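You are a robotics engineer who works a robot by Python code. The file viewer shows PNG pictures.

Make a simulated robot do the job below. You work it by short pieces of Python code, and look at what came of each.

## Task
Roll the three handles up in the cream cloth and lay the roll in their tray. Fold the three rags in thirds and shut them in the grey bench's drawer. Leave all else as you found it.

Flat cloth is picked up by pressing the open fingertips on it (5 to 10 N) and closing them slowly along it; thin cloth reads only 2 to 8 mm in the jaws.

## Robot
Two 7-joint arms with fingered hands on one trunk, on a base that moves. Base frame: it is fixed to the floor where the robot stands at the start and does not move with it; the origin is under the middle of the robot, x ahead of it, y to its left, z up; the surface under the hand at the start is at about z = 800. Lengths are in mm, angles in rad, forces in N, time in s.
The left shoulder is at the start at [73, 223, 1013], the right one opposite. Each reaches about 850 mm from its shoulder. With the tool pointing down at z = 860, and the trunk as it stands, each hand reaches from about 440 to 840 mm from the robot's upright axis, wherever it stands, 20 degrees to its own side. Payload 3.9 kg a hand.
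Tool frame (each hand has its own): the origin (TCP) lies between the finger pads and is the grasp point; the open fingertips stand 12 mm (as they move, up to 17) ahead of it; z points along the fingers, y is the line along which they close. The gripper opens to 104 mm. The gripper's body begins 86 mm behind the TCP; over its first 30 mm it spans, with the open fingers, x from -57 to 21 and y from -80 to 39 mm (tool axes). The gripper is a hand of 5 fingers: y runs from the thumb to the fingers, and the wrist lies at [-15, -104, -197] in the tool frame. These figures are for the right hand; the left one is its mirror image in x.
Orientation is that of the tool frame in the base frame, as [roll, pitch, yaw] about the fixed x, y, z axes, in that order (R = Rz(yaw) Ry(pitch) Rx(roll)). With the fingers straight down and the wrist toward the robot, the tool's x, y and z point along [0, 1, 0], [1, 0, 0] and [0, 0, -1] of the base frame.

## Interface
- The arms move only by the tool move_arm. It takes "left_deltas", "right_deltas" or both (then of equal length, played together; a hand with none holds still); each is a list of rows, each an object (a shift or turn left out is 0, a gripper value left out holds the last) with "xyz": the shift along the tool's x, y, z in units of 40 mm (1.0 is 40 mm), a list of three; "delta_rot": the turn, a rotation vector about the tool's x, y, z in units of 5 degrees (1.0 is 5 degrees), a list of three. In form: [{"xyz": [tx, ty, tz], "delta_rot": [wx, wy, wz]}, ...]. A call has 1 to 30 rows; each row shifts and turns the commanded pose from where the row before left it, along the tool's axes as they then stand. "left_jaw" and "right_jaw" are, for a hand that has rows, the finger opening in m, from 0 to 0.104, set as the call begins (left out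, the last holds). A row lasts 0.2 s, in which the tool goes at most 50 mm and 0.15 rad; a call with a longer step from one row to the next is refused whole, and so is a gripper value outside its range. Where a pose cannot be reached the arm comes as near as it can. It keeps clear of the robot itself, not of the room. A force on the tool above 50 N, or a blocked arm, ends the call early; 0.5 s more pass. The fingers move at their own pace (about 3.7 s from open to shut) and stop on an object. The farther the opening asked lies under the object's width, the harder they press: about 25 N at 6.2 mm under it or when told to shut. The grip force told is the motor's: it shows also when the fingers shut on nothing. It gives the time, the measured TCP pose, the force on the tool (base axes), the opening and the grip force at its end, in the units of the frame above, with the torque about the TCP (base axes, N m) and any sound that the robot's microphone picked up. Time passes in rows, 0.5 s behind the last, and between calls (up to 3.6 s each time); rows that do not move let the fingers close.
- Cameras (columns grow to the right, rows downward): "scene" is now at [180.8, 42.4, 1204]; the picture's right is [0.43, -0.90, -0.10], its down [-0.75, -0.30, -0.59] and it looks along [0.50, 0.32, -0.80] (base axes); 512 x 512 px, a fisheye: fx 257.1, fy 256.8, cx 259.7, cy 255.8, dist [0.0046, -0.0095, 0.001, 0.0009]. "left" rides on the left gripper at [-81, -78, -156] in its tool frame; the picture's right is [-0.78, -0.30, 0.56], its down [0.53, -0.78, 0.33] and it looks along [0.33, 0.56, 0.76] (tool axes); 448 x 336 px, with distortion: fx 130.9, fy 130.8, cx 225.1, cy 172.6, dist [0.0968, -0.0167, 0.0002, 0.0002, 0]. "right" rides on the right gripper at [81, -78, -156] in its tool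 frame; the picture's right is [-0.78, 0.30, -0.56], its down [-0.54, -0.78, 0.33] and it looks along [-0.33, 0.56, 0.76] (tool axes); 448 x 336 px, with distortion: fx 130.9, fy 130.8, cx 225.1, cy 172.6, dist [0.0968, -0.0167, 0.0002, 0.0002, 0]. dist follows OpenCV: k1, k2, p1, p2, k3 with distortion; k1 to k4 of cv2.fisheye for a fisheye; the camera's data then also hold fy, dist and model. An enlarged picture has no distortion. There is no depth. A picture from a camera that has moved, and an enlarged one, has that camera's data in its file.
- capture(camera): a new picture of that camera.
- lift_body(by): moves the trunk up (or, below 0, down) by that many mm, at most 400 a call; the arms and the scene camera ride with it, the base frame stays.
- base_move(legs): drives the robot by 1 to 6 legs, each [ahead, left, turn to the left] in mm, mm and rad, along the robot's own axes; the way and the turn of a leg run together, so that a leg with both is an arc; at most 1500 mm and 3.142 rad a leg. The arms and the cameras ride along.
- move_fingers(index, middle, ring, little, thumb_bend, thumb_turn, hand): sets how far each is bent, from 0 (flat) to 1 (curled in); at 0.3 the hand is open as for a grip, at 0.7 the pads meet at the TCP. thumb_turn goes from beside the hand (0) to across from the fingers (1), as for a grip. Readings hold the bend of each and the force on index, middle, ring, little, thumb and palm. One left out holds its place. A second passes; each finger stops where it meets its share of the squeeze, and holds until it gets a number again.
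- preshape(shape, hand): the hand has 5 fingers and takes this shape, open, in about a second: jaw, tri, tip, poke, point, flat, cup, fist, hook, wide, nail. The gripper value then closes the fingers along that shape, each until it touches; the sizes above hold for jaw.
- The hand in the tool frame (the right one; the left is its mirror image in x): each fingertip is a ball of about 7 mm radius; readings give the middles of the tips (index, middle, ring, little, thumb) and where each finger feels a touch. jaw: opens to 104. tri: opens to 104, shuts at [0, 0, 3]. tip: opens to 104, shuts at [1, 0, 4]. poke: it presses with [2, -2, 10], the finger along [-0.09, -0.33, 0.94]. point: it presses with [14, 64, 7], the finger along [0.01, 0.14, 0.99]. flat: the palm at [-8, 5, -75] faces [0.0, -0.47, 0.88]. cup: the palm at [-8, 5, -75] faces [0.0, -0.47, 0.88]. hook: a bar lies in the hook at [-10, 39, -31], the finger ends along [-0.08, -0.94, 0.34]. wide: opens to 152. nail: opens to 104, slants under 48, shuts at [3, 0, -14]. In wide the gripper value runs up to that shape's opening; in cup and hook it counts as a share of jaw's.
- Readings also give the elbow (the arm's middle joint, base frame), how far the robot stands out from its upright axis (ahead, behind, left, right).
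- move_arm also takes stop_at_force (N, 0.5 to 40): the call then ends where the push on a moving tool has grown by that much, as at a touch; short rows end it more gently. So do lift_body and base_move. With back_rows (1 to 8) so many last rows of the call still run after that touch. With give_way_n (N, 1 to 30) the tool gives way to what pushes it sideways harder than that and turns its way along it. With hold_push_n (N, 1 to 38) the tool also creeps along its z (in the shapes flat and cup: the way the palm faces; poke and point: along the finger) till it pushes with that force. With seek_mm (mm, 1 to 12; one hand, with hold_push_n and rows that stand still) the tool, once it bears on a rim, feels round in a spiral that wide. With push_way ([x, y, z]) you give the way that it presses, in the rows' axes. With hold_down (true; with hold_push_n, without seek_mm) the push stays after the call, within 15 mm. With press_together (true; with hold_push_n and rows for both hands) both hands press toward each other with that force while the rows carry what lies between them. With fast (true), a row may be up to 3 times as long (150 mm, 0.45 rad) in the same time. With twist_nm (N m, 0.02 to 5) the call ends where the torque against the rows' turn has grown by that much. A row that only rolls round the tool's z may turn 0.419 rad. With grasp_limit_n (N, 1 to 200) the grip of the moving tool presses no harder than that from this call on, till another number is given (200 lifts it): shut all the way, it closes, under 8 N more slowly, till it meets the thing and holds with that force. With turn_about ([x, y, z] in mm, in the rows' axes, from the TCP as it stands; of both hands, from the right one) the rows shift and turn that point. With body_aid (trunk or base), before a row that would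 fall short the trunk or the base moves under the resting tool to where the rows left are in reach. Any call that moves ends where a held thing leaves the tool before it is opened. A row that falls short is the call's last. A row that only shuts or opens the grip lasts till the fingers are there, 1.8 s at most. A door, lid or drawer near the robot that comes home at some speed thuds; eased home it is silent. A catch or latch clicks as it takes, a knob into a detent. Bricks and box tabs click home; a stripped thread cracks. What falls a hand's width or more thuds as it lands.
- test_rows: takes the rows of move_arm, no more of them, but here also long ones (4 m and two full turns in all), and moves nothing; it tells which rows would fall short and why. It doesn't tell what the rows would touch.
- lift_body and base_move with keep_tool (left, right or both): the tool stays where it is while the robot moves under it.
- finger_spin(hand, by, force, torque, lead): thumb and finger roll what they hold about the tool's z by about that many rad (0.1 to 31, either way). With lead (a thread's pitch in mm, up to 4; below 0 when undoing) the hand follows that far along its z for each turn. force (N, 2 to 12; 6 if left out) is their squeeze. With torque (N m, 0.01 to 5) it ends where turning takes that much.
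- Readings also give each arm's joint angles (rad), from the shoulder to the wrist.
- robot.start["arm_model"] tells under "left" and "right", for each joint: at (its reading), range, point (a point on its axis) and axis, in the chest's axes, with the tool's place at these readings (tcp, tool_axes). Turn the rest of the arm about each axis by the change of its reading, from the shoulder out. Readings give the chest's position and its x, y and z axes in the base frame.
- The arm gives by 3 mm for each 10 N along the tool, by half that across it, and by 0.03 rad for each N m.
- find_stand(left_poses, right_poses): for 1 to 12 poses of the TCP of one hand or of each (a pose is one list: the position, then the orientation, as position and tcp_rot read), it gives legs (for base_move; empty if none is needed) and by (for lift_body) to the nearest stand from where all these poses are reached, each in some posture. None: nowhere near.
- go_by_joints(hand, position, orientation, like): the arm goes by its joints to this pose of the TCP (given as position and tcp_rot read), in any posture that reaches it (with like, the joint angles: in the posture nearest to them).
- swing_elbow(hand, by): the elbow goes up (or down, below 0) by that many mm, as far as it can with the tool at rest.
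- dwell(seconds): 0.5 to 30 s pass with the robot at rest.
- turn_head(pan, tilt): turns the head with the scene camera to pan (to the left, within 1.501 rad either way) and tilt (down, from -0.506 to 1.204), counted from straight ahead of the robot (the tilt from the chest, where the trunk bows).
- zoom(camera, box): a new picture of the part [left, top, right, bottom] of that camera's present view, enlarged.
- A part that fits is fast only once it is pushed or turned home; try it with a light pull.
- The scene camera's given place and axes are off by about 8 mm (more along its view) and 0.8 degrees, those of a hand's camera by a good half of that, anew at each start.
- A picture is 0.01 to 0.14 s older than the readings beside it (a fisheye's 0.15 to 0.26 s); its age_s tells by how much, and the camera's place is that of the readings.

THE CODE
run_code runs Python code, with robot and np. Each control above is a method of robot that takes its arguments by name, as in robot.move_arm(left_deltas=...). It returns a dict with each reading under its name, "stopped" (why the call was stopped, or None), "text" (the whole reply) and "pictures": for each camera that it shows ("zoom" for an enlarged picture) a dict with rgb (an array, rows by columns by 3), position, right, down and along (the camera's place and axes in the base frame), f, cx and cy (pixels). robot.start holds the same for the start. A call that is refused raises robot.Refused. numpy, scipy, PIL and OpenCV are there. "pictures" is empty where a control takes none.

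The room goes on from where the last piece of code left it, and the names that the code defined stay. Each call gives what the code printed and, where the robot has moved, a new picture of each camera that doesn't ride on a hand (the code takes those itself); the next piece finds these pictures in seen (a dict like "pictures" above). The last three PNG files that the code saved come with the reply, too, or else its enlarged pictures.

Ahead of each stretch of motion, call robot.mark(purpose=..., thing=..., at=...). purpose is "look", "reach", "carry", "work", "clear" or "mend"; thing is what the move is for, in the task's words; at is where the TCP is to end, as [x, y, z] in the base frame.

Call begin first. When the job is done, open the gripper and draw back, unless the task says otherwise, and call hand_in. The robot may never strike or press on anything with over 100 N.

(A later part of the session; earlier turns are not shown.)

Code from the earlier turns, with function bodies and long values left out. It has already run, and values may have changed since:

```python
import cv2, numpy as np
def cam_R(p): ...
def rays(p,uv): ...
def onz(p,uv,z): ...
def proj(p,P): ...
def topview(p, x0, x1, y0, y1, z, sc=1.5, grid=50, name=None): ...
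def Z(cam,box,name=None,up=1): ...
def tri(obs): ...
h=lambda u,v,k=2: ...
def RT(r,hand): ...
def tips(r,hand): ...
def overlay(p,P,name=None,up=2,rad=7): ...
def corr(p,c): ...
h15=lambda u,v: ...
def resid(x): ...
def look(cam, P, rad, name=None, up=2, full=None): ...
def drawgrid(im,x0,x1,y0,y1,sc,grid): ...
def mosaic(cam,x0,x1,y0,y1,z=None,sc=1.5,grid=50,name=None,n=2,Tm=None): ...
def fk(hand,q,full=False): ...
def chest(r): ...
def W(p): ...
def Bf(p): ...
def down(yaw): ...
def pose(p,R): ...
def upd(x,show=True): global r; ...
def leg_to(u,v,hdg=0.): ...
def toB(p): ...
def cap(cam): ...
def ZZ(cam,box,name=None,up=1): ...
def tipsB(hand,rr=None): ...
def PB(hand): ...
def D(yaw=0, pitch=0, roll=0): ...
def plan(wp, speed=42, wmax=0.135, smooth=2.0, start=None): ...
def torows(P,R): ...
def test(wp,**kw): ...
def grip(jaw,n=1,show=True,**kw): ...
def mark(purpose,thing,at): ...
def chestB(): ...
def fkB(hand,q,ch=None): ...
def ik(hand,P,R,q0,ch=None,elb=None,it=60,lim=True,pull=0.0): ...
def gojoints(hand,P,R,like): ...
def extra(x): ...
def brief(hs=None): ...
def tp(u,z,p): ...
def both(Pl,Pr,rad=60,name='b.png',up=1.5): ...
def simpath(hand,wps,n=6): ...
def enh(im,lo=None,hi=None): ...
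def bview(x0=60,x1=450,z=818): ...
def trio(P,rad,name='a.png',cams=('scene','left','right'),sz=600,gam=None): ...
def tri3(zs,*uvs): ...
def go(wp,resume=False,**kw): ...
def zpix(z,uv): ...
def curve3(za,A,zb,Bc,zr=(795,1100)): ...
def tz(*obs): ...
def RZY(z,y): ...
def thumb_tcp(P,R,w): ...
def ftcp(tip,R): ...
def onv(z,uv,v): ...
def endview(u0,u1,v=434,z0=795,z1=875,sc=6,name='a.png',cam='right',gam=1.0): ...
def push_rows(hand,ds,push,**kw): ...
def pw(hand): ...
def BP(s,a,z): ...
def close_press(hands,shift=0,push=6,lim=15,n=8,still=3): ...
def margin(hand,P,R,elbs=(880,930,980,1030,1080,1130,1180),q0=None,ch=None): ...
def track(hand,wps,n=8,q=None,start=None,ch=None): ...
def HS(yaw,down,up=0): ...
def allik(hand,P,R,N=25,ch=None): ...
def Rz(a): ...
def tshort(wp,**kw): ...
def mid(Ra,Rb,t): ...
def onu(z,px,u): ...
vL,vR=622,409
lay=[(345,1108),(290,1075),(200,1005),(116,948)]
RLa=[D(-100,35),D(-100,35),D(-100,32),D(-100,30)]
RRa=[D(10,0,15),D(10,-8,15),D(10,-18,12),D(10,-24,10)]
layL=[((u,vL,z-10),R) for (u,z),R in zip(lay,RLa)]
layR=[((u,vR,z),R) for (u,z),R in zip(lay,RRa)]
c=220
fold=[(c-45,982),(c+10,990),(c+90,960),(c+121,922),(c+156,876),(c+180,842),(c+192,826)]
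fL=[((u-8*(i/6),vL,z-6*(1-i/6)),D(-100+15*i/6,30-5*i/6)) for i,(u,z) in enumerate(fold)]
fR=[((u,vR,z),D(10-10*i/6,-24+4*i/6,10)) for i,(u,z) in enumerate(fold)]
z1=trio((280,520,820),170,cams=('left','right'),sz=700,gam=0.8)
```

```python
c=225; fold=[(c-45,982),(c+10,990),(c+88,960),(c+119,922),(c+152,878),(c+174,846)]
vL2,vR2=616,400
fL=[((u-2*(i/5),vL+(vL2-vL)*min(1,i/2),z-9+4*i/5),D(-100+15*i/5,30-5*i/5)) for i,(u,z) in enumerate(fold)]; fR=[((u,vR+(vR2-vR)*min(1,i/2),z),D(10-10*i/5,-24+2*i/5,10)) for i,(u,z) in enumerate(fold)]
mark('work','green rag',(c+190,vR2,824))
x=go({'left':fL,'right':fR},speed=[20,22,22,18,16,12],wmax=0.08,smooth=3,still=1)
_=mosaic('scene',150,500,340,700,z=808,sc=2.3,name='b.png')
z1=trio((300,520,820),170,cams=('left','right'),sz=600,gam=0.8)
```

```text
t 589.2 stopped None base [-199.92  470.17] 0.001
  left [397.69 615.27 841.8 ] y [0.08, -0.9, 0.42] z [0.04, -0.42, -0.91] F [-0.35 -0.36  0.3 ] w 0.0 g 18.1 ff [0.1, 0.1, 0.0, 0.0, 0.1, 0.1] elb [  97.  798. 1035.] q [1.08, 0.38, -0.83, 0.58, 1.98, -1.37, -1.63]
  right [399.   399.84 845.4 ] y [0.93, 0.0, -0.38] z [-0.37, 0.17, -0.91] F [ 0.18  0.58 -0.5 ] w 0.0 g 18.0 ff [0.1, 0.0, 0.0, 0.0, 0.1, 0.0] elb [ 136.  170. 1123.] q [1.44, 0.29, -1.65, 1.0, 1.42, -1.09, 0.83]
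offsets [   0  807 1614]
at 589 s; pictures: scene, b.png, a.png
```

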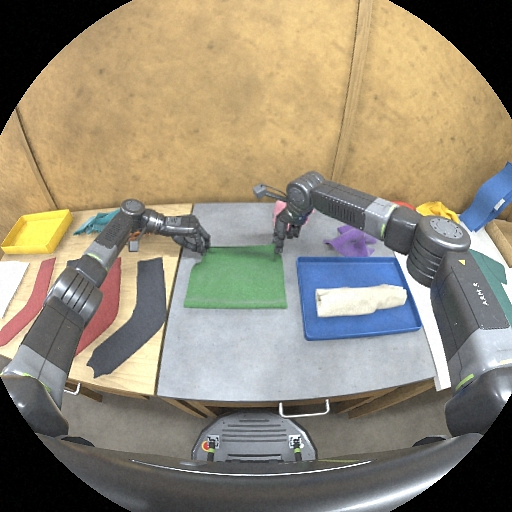

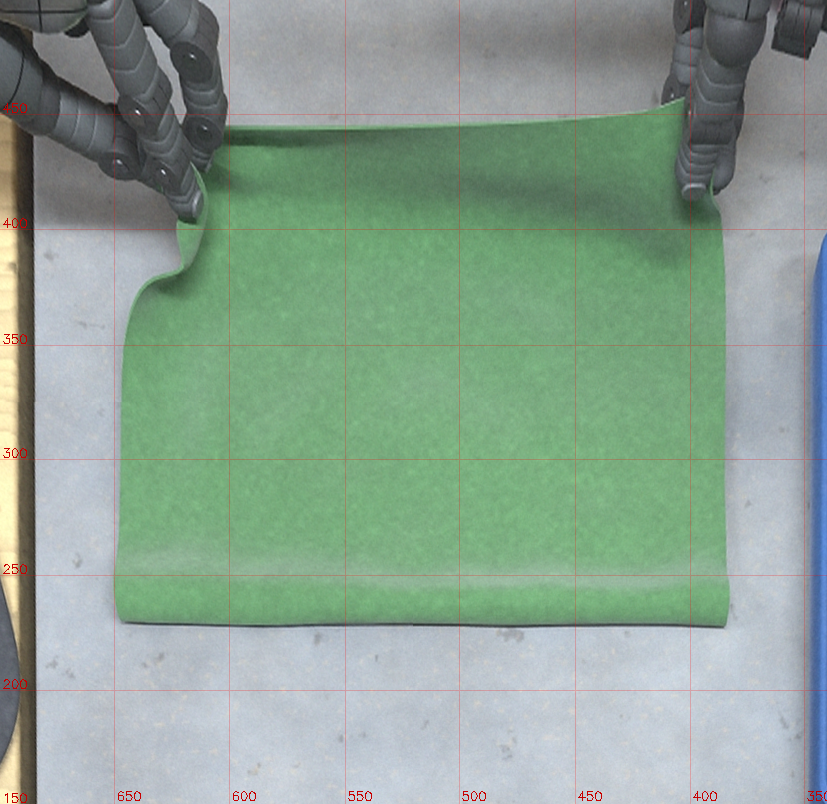

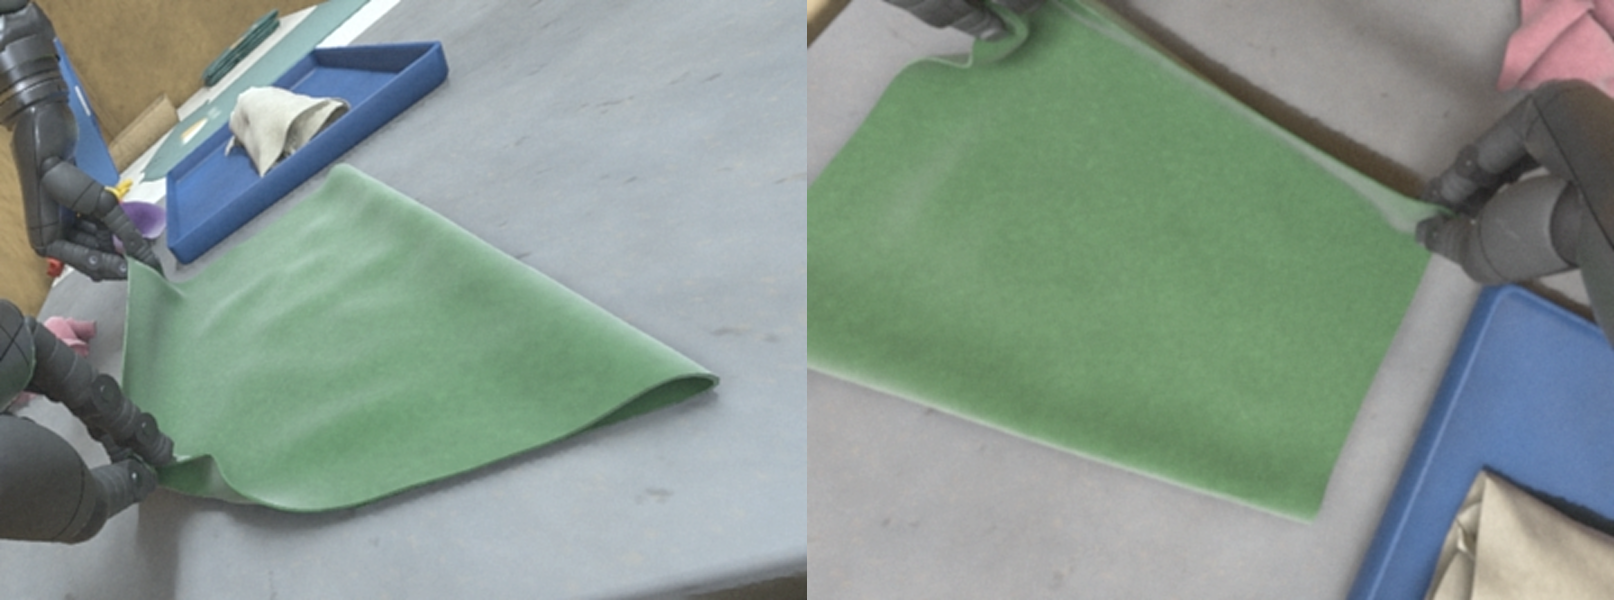

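```python
RLf=D(-85,18); RRf=D(0,-22,10)
x=go({'left':[((416,621,824),RLf)],'right':[((412,399,823),RRf)]},speed=10,show=False)
mark('clear','green rag',(425,395,880))
x=grip({'left':26,'right':26},3,show=False)
x=go({'left':[((426,632,845),RLf),((420,650,900),D(-70,18))],'right':[((424,397,845),RRf),((425,390,900),D(0,-10,10))]},speed=[12,22],resume=True)
_=mosaic('scene',150,680,200,700,z=804,sc=1.9,name='b.png')
```

```text
t 594.5 stopped None base [-199.92  470.17] 0.001
  left [418.93 650.24 899.9 ] y [0.33, -0.89, 0.31] z [0.1, -0.29, -0.95] F [-0.28  0.14  0.2 ] w 26.2 g 0.2 ff [0.1, 0.0, 0.0, 0.1, 0.0, 0.0] elb [  77.  854. 1050.] q [1.1, 0.56, -0.86, 0.95, 1.84, -1.16, -1.17]
  right [424.16 390.05 900.1 ] y [0.99, -0.0, -0.17] z [-0.17, 0.18, -0.97] F [ 0.07 -0.21 -0.6 ] w 28.2 g 0.0 ff [0.0, 0.1, 0.0, 0.1, 0.0, 0.0] elb [ 130.  138. 1153.] q [1.54, 0.4, -1.68, 1.2, 1.27, -1.0, 0.98]
at 595 s; pictures: scene, b.png
```

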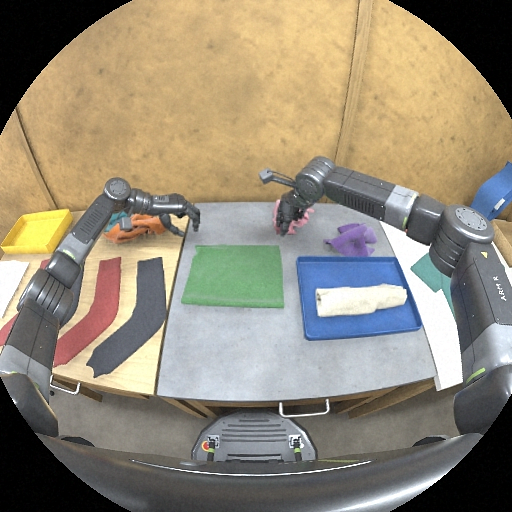

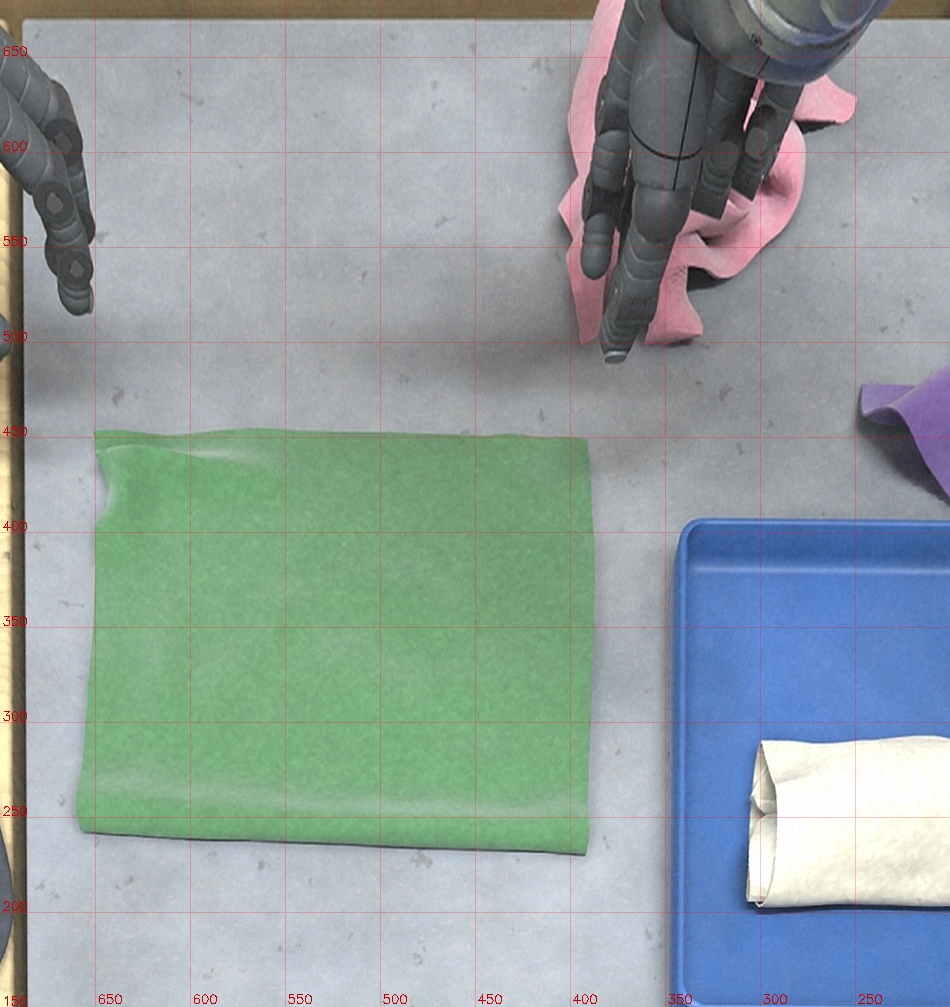

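```python
z1=trio((560,340,815),95,cams=('left','right'),sz=720,gam=0.9)
z2=trio((350,650,805),100,'b.png',cams=('left',),sz=700,gam=0.8)
```

```text
offsets [   0  969 1938]
offsets [  0 942]
at 595 s; pictures: a.png, b.png
```

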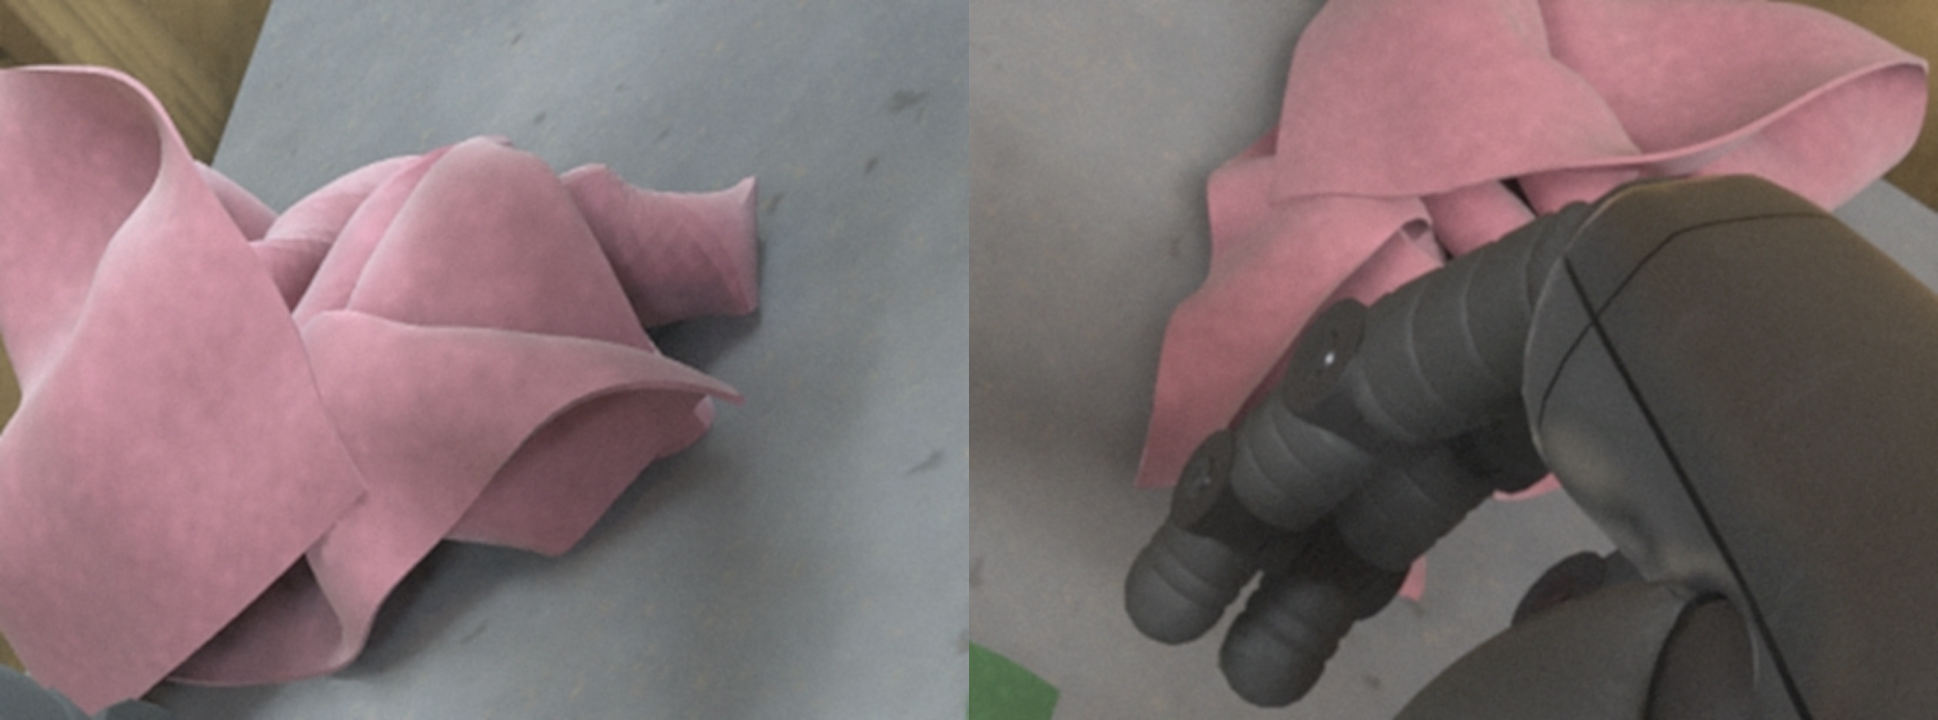

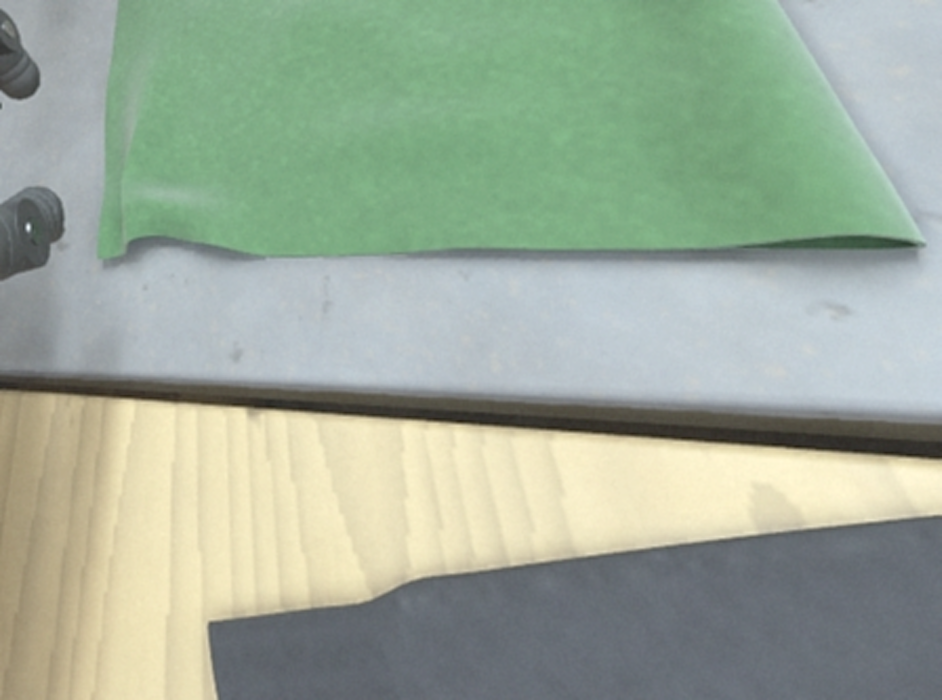

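```python
print('jut',tri3(z1,(742,401),(1138,486)))
print('top',tri3(z1,(365,492),(1270,203)))
print('left edge',curve3(z1[0],[(690,388),(620,385),(560,410),(500,465),(445,540),(380,600)],z1[1],[(1138,486),(1155,400),(1170,320),(1205,280),(1213,250),(1208,185),(1225,160),(1275,132)]).round(1))
print('right edge',curve3(z1[1],[(1240,420),(1290,345),(1340,285),(1400,235)],z1[0],[(742,398),(700,368),(650,350),(560,337),(450,327),(350,312),(310,318)]).round(1))
print('under',onz(z1[0],zpix(z1[0],[(560,553),(650,460),(712,410),(757,312)]),802).round())
print('green under-edge?',onz(z2[0],zpix(z2[0],[(450,250),(520,249),(925,244),(100,258)]),803).round())
```

```text
jut (array([493.74, 393.71, 808.39]), array([0.85, 0.85]))
top (array([555.08, 395.09, 824.49]), array([0.77, 0.77]))
left edge [[498.1 396.9 816.5   0.4]
 [504.5 400.6 824.5   0.7]
 [513.8 402.7 826.5   0.6]
 [529.7 400.7 821.5   0.7]
 [546.7 401.  814.    0.2]
 [560.3 406.2 812.5   0.4]]
right edge [[510.7 382.2 819.    0.5]
 [524.7 381.2 829.5   0.4]
 [537.5 378.2 836.5   0.6]
 [550.9 372.2 841.5   0.6]]
under [[533. 400. 802.]
 [518. 387. 802.]
 [506. 382. 802.]
 [501. 362. 802.]]
green under-edge? [[328. 654. 803.]
 [312. 654. 803.]
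 [243. 658. 803.]
 [451. 649. 803.]]
at 595 s; pictures: none, as the robot has not moved
```

```python
def RP(yaw,tilt,hand='right'):
    # closing line level; fingers point along heading 'yaw', tilted forward from the vertical; thumb on the outer side
    a,b=np.radians([yaw,tilt]); z=[np.cos(a)*np.sin(b),np.sin(a)*np.sin(b),-np.cos(b)]; s=1 if hand=='right' else -1
    return RZY(z,s*np.array([-np.sin(a),np.cos(a),0]))
Rp=RP(-10,42); Gp=np.array([506,393,822.]); pre=Gp-45*Rp[:,2]
print(track('right',[(pre,Rp),(Gp,Rp),((450,380,1000),D(50,25)),((330,370,1245),D(40,42))])[:2])
if tshort({'right':[(pre,Rp),(Gp,Rp)]}):
    mark('reach','pink rag',Gp)
    x=go({'right':[(pre,Rp)]},jaw=28,speed=25,wmax=0.12,still=1)
z1=trio((510,390,820),50,cams=('scene','left','right'),sz=520,gam=0.9); print(tipsB('right')[[0,1,4]])
```

```text
(-0.05, array([ 2.52,  0.86, -2.25,  1.96,  0.99, -0.18,  1.14]))
16 every row is in reach
t 599.1 stopped None base [-199.92  470.17] 0.001
  left [418.88 650.65 900.6 ] y [0.33, -0.89, 0.31] z [0.1, -0.29, -0.95] F [-0.42 -0.15  0.3 ] w 26.2 g 0.1 ff [0.1, 0.0, 0.0, 0.0, 0.0, 0.0] elb [  77.  854. 1050.] q [1.1, 0.56, -0.86, 0.95, 1.84, -1.16, -1.17]
  right [476.74 398.3  855.4 ] y [0.17, 0.98, 0.0] z [0.66, -0.11, -0.74] F [ 0.01  0.1  -0.7 ] w 29.1 g 0.0 ff [0.1, 0.1, 0.1, 0.0, 0.0, 0.0] elb [ 133.  147. 1162.] q [1.59, 0.36, -2.13, 1.18, 1.18, -0.13, -0.32]
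offsets [   0  520 1220 1920]
[[477.28 418.03 847.31]
 [489.77 417.32 858.76]
 [475.8  376.24 852.73]]
at 599 s; pictures: scene, a.png
```

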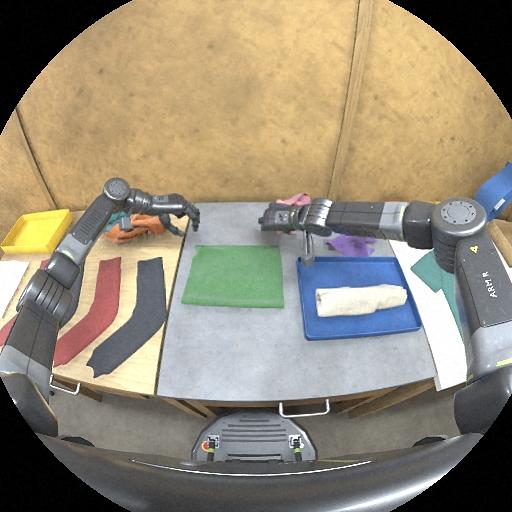

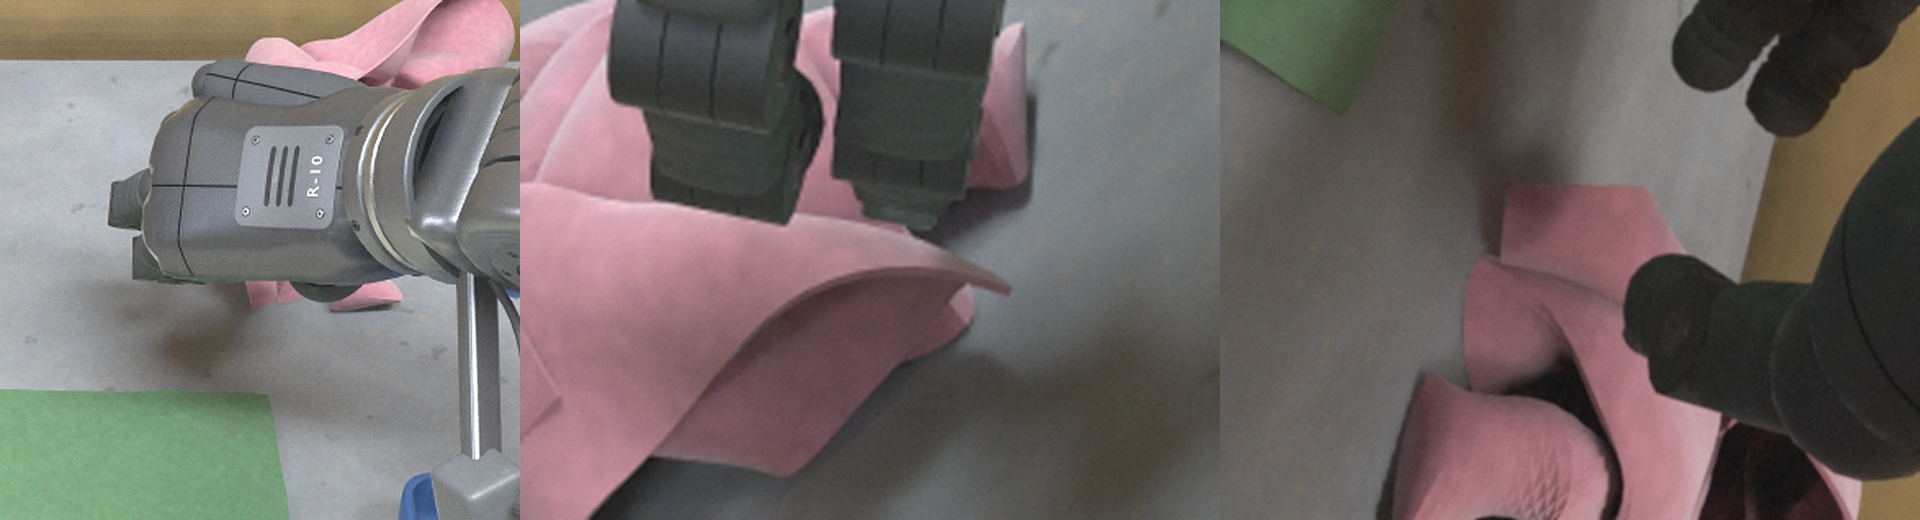

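```python
print('corner',tri3(z1,(1010,292),(1505,185)))
print(curve3(z1[1],[(950,272),(890,270),(840,280),(790,305),(730,365)],z1[2],[(1505,185),(1580,186),(1645,187),(1670,225),(1690,260)]).round(1))
print(onz(z1[2],zpix(z1[2],[(1500,258),(1470,265),(1470,390),(1425,375)]),806).round(1))
z2=trio((505,388,815),28,'b.png',cams=('left','right'),sz=600,gam=0.6)
```

```text
corner (array([494.52, 394.6 , 809.75]), array([0.9, 0.9]))
[[497.7 396.5 816.5   0.9]
 [502.6 398.9 822.    0.4]
 [507.8 400.7 825.    0.9]
 [514.  403.2 826.5   0.4]
 [524.6 406.2 824.5   0.8]]
[[510.3 384.1 806. ]
 [500.2 380.  806. ]
 [515.4 360.2 806. ]
 [497.8 359.6 806. ]]
offsets [   0  807 1614]
at 599 s; pictures: b.png
```

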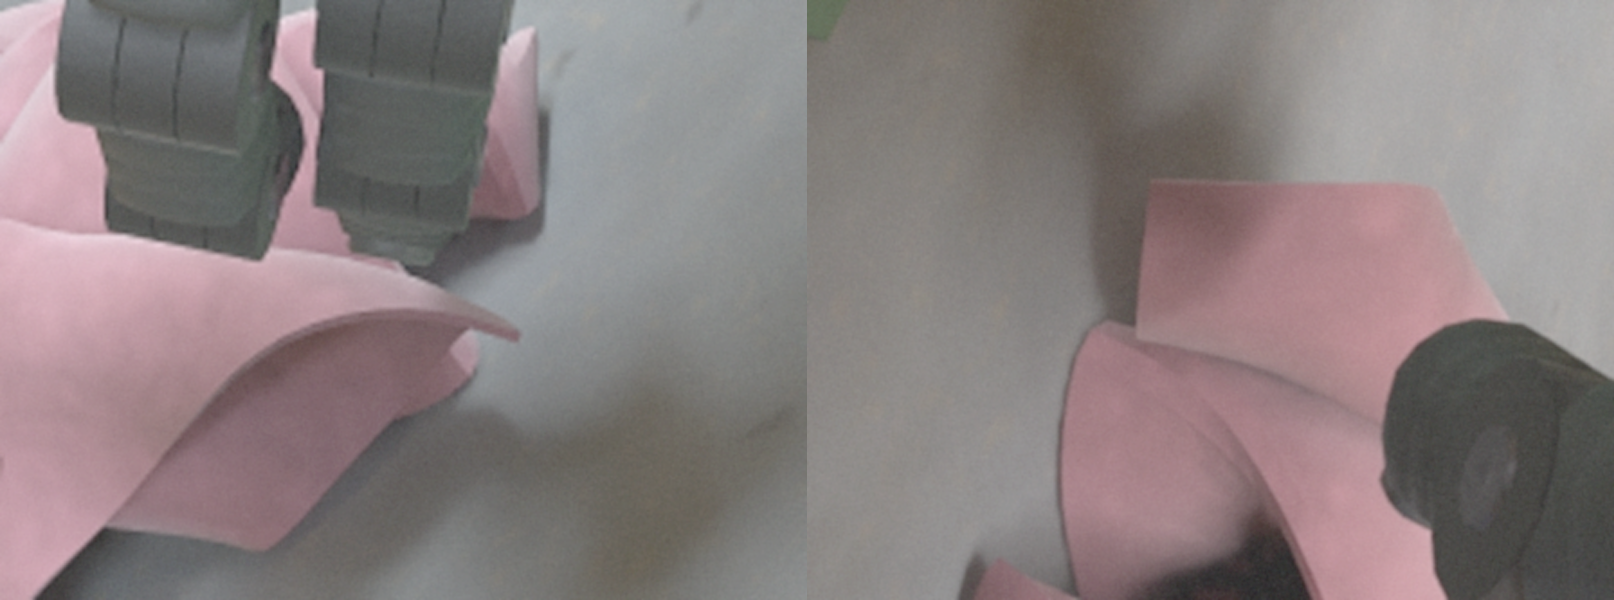

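```python
Gp=np.array([506,400,823.5]); mark('reach','pink rag',Gp)
x=go({'right':[(Gp,Rp)]},speed=14,show=False)
rows=[{'xyz':[0,-2.2/40,0]}]*4+[{'xyz':[0,0,0]}]*4
upd(robot.move_arm(right_deltas=rows,right_jaw=0.0,grasp_limit_n=18),False); brief()
z2=trio((505,388,820),35,'b.png',cams=('left','right'),sz=600,gam=0.6); print(tipsB('right')[[0,1,4]])
```

```text
t 602.9 stopped None base [-199.92  470.17] 0.001
  left [418.78 650.66 900.6 ] y [0.33, -0.89, 0.31] z [0.1, -0.29, -0.95] F [-0.25  0.44  0.2 ] w 26.2 g 0.0 ff [0.0, 0.1, 0.0, 0.0, 0.0, 0.0] elb [  77.  854. 1050.] q [1.1, 0.56, -0.86, 0.95, 1.84, -1.16, -1.17]
  right [503.51 391.63 823.5 ] y [0.17, 0.98, -0.0] z [0.66, -0.12, -0.74] F [ 0.31  0.06 -0.8 ] w 0.0 g 18.0 ff [0.1, 0.0, 0.0, 0.0, 0.1, 0.0] elb [ 146.  202. 1163.] q [1.61, 0.17, -2.48, 0.93, 0.98, 0.13, 0.17]
offsets [   0  807 1614]
[[498.99 391.51 814.96]
 [512.77 391.93 824.92]
 [502.76 383.54 821.41]]
at 603 s; pictures: scene, b.png
```

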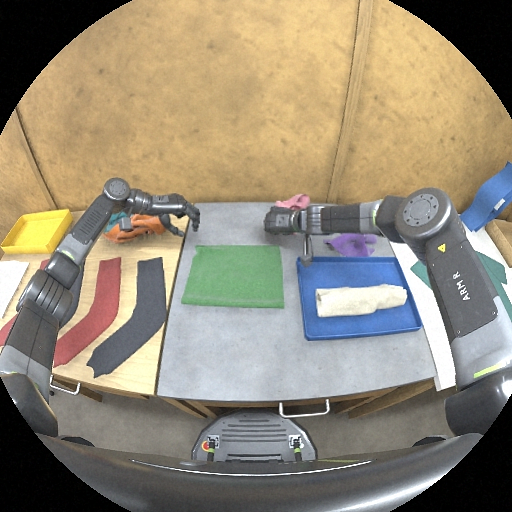

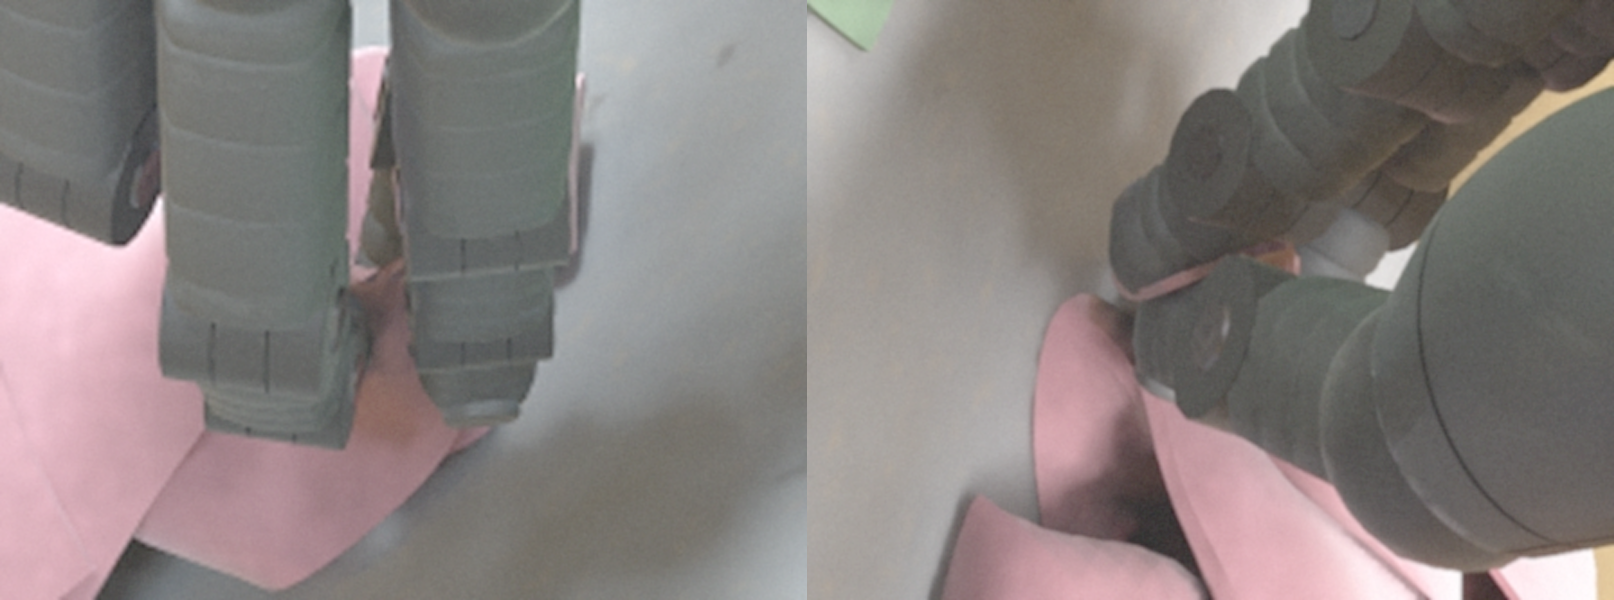

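```python
RRh=D(40,42)
wpR=[((515,380,900),RP(-5,42)),((520,370,1080),mid(RP(-5,42),RRh,0.45)),((480,370,1200),mid(RP(-5,42),RRh,0.85)),((370,380,1250),RRh)]
wpL=[((410,650,910),D(-70,18)),((360,660,950),D(-60,25)),((300,660,985),D(-50,32)),((270,655,1000),D(-45,38))]
if tshort({'right':wpR,'left':wpL},speed=25,wmax=0.1,smooth=3):
    mark('carry','pink rag',(370,380,1250))
    x=go({'right':wpR,'left':wpL},speed=[20,28,26,18],wmax=0.1,smooth=3,still=2)
z1=trio((370,390,1040),230,cams=('scene','left'),sz=780,gam=0.9)
```

```text
24 every row is in reach
t 609.5 stopped None base [-199.92  470.17] 0.001
  left [269.89 654.8  999.3 ] y [0.55, -0.55, 0.62] z [0.44, -0.44, -0.78] F [-0.06  0.31  0.7 ] w 26.2 g 0.1 ff [0.0, 0.0, 0.1, 0.0, 0.0, 0.1] elb [-101.  999. 1089.] q [0.63, 1.25, -0.75, 2.11, 1.42, -0.28, -0.15]
  right [ 369.98  379.58 1249.6 ] y [0.57, 0.48, 0.67] z [0.51, 0.43, -0.74] F [ 0.06 -0.31 -0.7 ] w 0.0 g 18.2 ff [0.0, 0.0, 0.0, 0.1, 0.0, 0.0] elb [ -14.   43. 1374.] q [2.53, 0.71, -2.36, 1.79, 0.54, -0.04, 1.67]
   + left_mean force [-0.23, 0.22, 0.61]
   + right_mean force [0.21, -0.12, -0.65]
offsets [   0  780 1829]
at 610 s; pictures: scene, a.png
```

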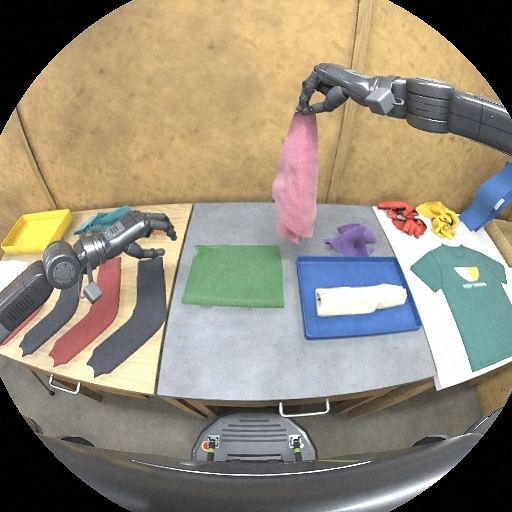

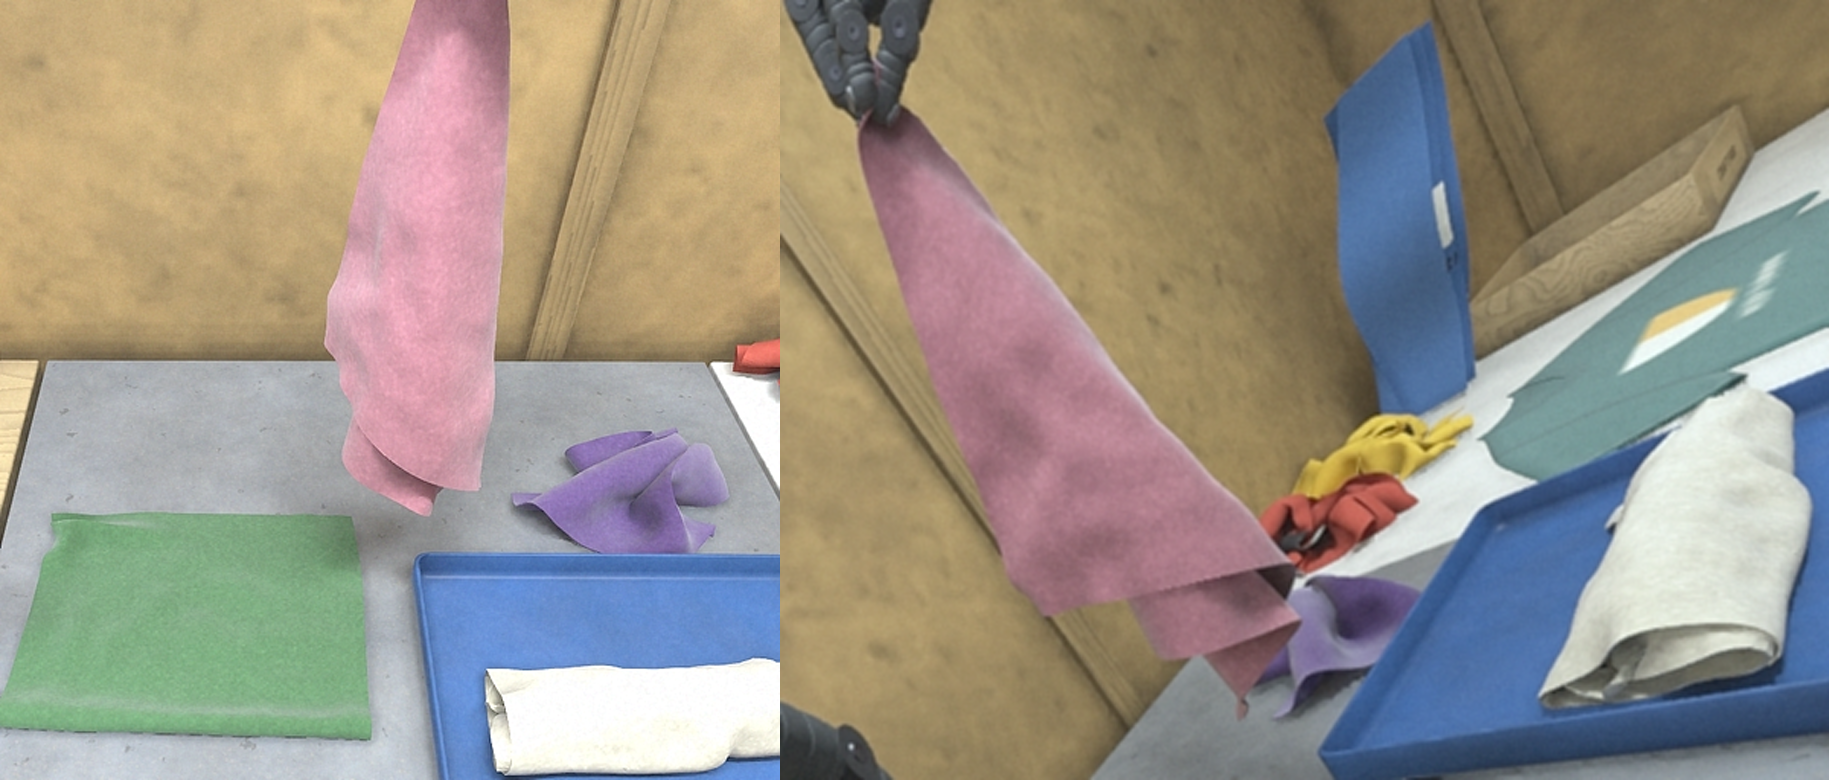

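```python
z1=trio((385,400,970),120,cams=('scene','left'),sz=780,gam=0.9)
z2=trio((370,380,1225),60,'b.png',cams=('scene','left','right'),sz=500,gam=0.7)
ZZ('right',[120,170,330,336],'c.png',2);
```

```text
offsets [   0  780 1829]
offsets [   0  500 1173 1846]
at 614 s; pictures: a.png, b.png, c.png
```

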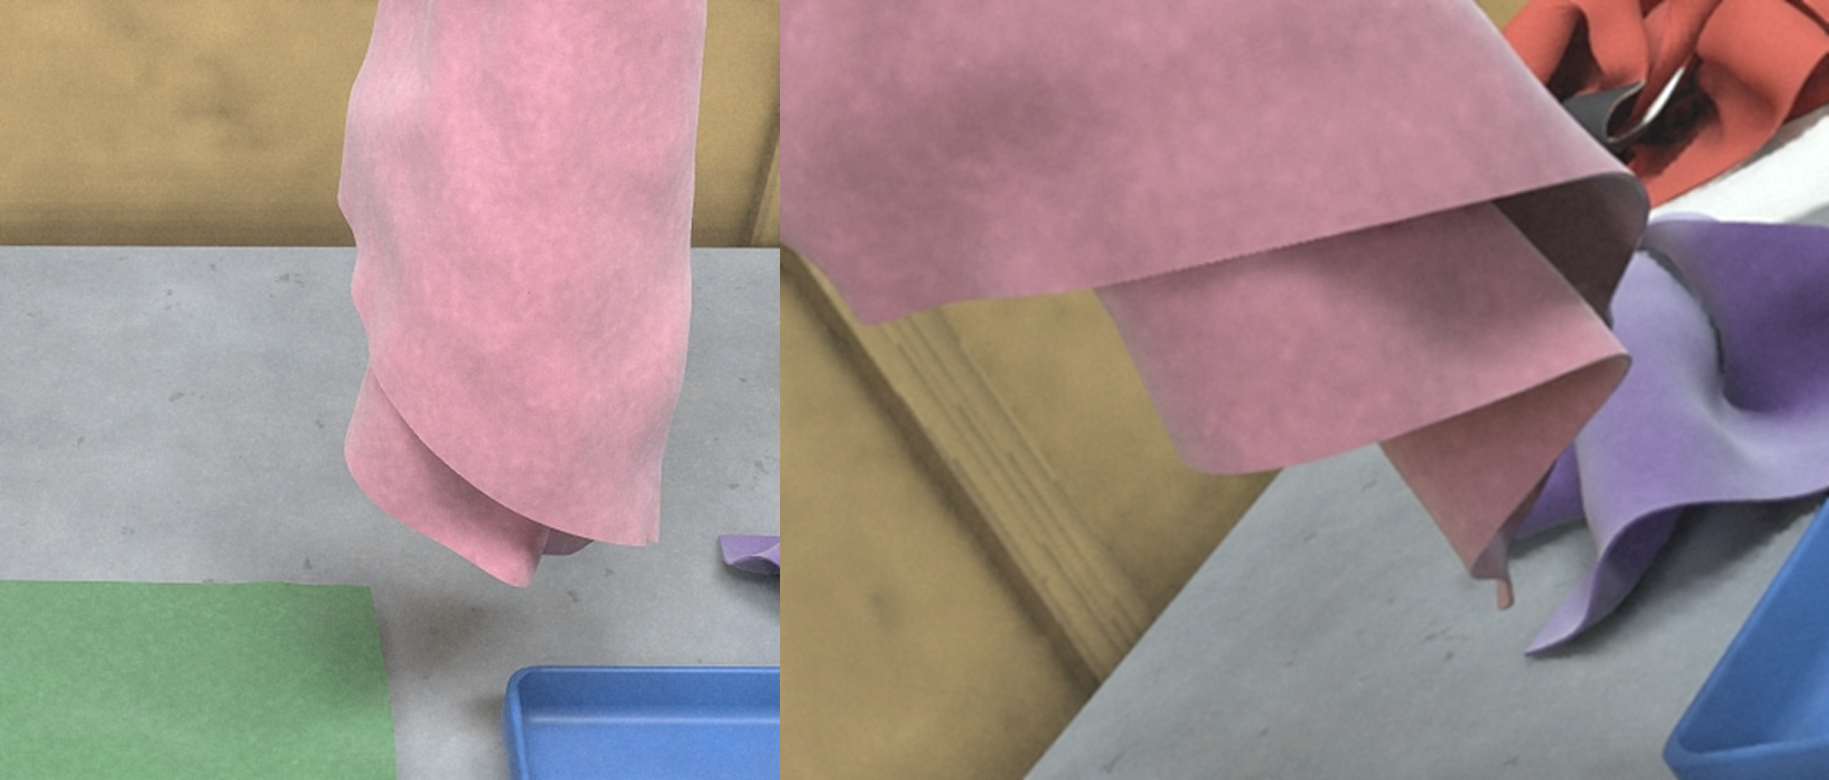

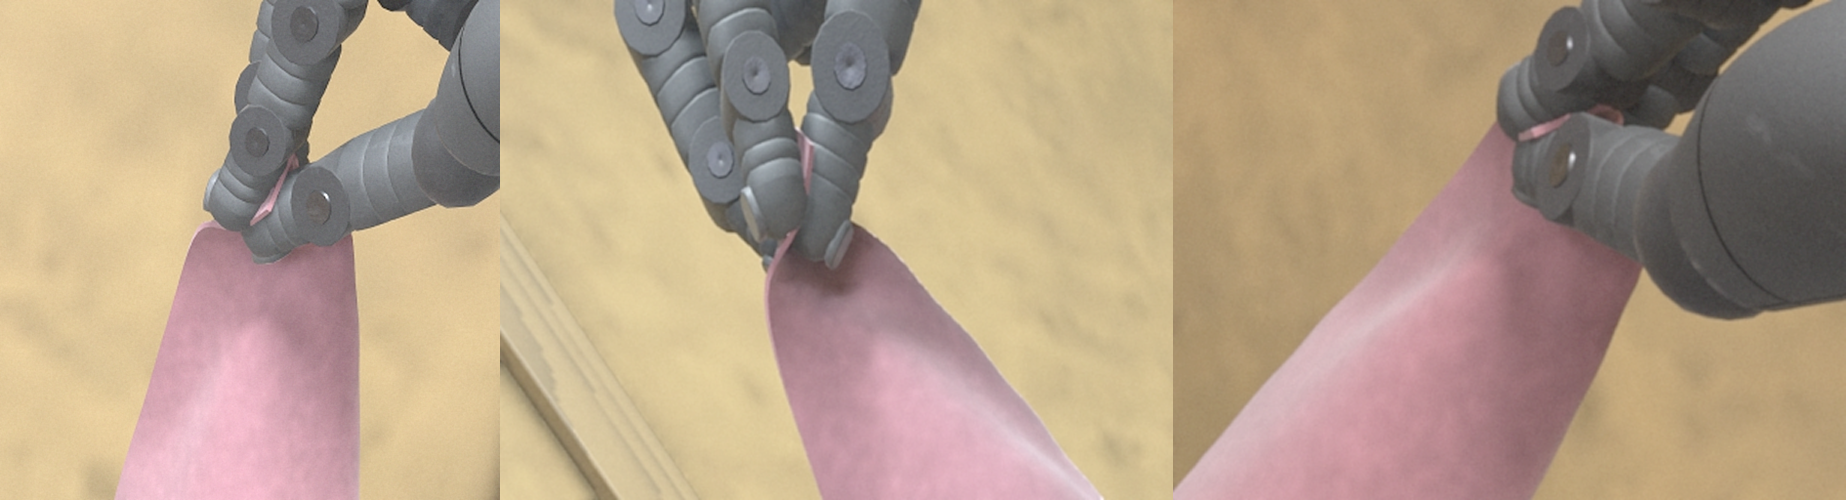

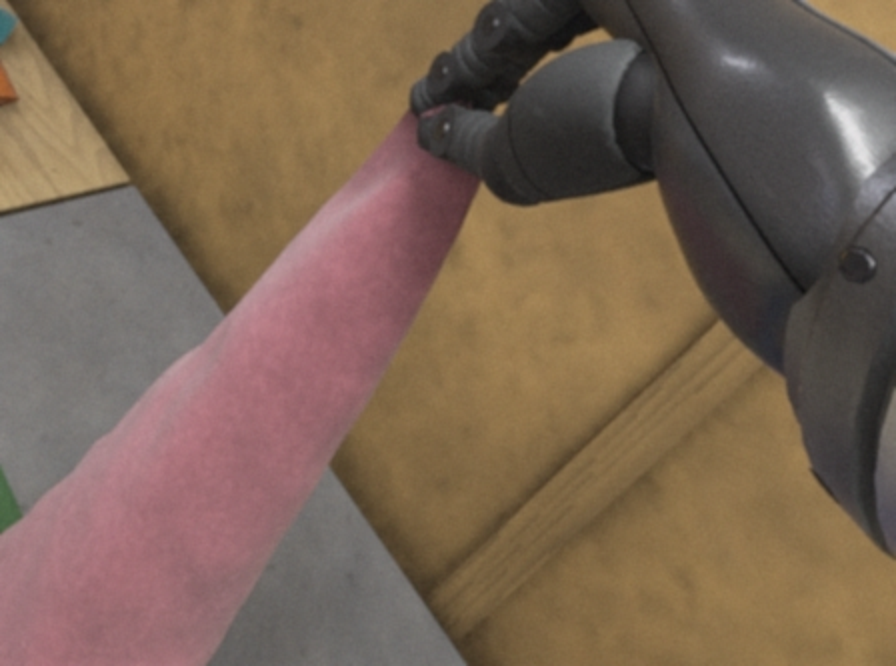

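```python
Pp=PB('right')[0]
c_,e_=tri3(z1,(338,200),(868,325)); print(c_,e_,np.linalg.norm(c_-Pp))
print(curve3(z1[0],[(357,240),(351,290),(370,355),(400,410),(460,475),(550,527),(650,545)],z1[1],[(868,325),(950,302),(1100,287),(1300,245),(1500,200),(1600,173),(1640,180)]).round(1))
print('vert',curve3(z1[0],[(343,150),(352,90)],z1[1],[(868,325),(820,265),(785,238),(760,180),(720,100)]).round(1))
print('fold2',tri3(z1,(525,585),(1628,358)))
d=rays(z1[1],zpix(z1[1],(1505,607)))[0]; o=np.array(z1[1]['position']); print([(o+d*t_).round().tolist() for t_ in (450,480,510,540)])
```

```text
[ 425.06  416.98 1005.42] [1.23 1.23] 253.09428407055458
[[ 408.7  411.2 1001.     0.7]
 [ 389.8  413.9  996.5    0.4]
 [ 368.9  408.9  988.5    0.5]
 [ 352.6  400.4  981.     0.4]
 [ 336.3  383.   970.     0.4]
 [ 328.1  355.4  956.5    0.2]
 [ 339.9  320.   937.    10.8]]
vert [[ 429.2  415.5 1019.5    0.1]
 [ 431.7  413.8 1039.     0. ]]
fold2 (array([337.11, 357.49, 922.62]), array([0.44, 0.44]))
[[365.0, 385.0, 894.0], [383.0, 363.0, 882.0], [400.0, 342.0, 870.0], [417.0, 320.0, 858.0]]
at 614 s; pictures: none, as the robot has not moved
```

```python
Mm=np.diag([1,-1,1.]); 
def Mir(R): return Mm@R@np.diag([-1,1,1.])
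PRn=np.array([300,375,1248.]); RRn=D(110,42)
cor=PRn+Rz(70)@(c_-Pp); RgL=Mir(HS(103,3,12)); G=cor+RgL[:,2]*14+[0,0,11]; pre=G-RgL[:,2]*75
print(cor,G,pre)
seqp={'right':[(PRn,RRn),(PRn,RRn),((300,390,1200),D(60,30,10)),((300,400,1150),D(10,15,12))],'left':[(pre,RgL),(G,RgL),((290,560,1050),mid(RgL,Mir(D(10,15,12)),.5)),((300,635,1150),Mir(D(10,15,12)))]}
tshort(seqp,speed=20,wmax=0.1,smooth=2)
for h in seqp:
    q=None; st=None
    for P,R in seqp[h]:
        w,q,J=track(h,[(P,R)],q=q,start=st); st=(np.array(P,float),R); print(h,w,q,J[3].round())
```

```text
[ 283.69  439.55 1003.82] [ 280.55  425.93 1014.09] [ 297.4   498.91 1018.01]
37 every row is in reach
right 0.18 [ 2.11  0.45 -2.22  0.87  0.41  1.64  1.56] [  90.  117. 1312.]
right 0.35 [ 2.11  0.45 -2.22  0.87  0.41  1.64  1.56] [  90.  117. 1312.]
right 0.05 [ 2.53  0.65 -2.51  1.67  0.38  0.6   1.83] [  -6.   56. 1381.]
right -7.14 [ 2.9   0.14 -2.57  2.05  0.76 -0.08  2.41] [ -75.  210. 1486.]
left 0.47 [ 0.65  0.63 -0.72  1.62  2.35 -0.56 -0.07] [-11. 874. 963.]
left 0.53 [ 0.69  0.54 -0.87  1.67  2.25 -0.37 -0.  ] [  7. 846. 956.]
left 0.54 [ 1.68  1.06 -1.78  1.98  1.52 -0.23  0.96] [  -2.  967. 1186.]
left 0.47 [ 2.11  1.02 -1.75  2.04  1.31 -0.96  1.05] [ -13.  960. 1266.]
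at 614 s; pictures: scene
```

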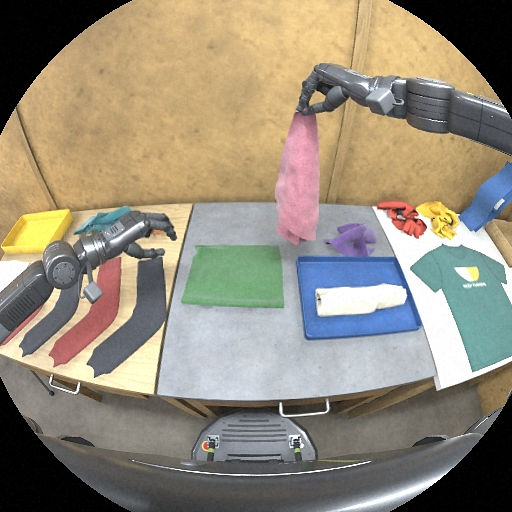

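```python
mark('reach','pink rag',PB('right')[0])
upd(robot.swing_elbow(hand='right',by=-200),False); brief()
tshort(seqp,speed=20,wmax=0.1,smooth=2)
q=None; st=None
for P,R in seqp['right']:
    w,q,J=track('right',[(P,R)],q=q,start=st); st=(np.array(P,float),R); print(w,q,J[3].round())
```

```text
t 616.5 stopped None base [-199.92  470.17] 0.001
  left [270.3  654.85 999.  ] y [0.56, -0.55, 0.62] z [0.44, -0.44, -0.78] F [-0.09  0.11  0.3 ] w 26.2 g 0.0 ff [0.0, 0.0, 0.0, 0.0, 0.1, 0.1] elb [-101.  999. 1089.] q [0.63, 1.25, -0.75, 2.11, 1.42, -0.28, -0.16]
  right [ 370.36  379.43 1249.2 ] y [0.57, 0.48, 0.67] z [0.51, 0.43, -0.74] F [ 0.1  -0.01 -0.9 ] w 0.0 g 18.1 ff [0.1, 0.0, 0.0, 0.0, 0.0, 0.1] elb [  60.   22. 1176.] q [1.56, 0.8, -1.01, 1.79, 1.22, -0.77, 0.38]
37 every row is in reach
0.28 [ 1.57  0.42 -0.79  0.88  2.43 -1.72 -1.05] [ 126.  125. 1180.]
0.28 [ 1.57  0.42 -0.79  0.88  2.43 -1.72 -1.05] [ 126.  125. 1180.]
0.4 [ 1.53  0.81 -1.02  1.67  1.97 -0.95 -0.22] [  58.   19. 1168.]
0.5 [ 1.79  0.73 -1.35  2.01  1.1  -1.25  1.22] [  72.   41. 1228.]
at 617 s; pictures: scene
```

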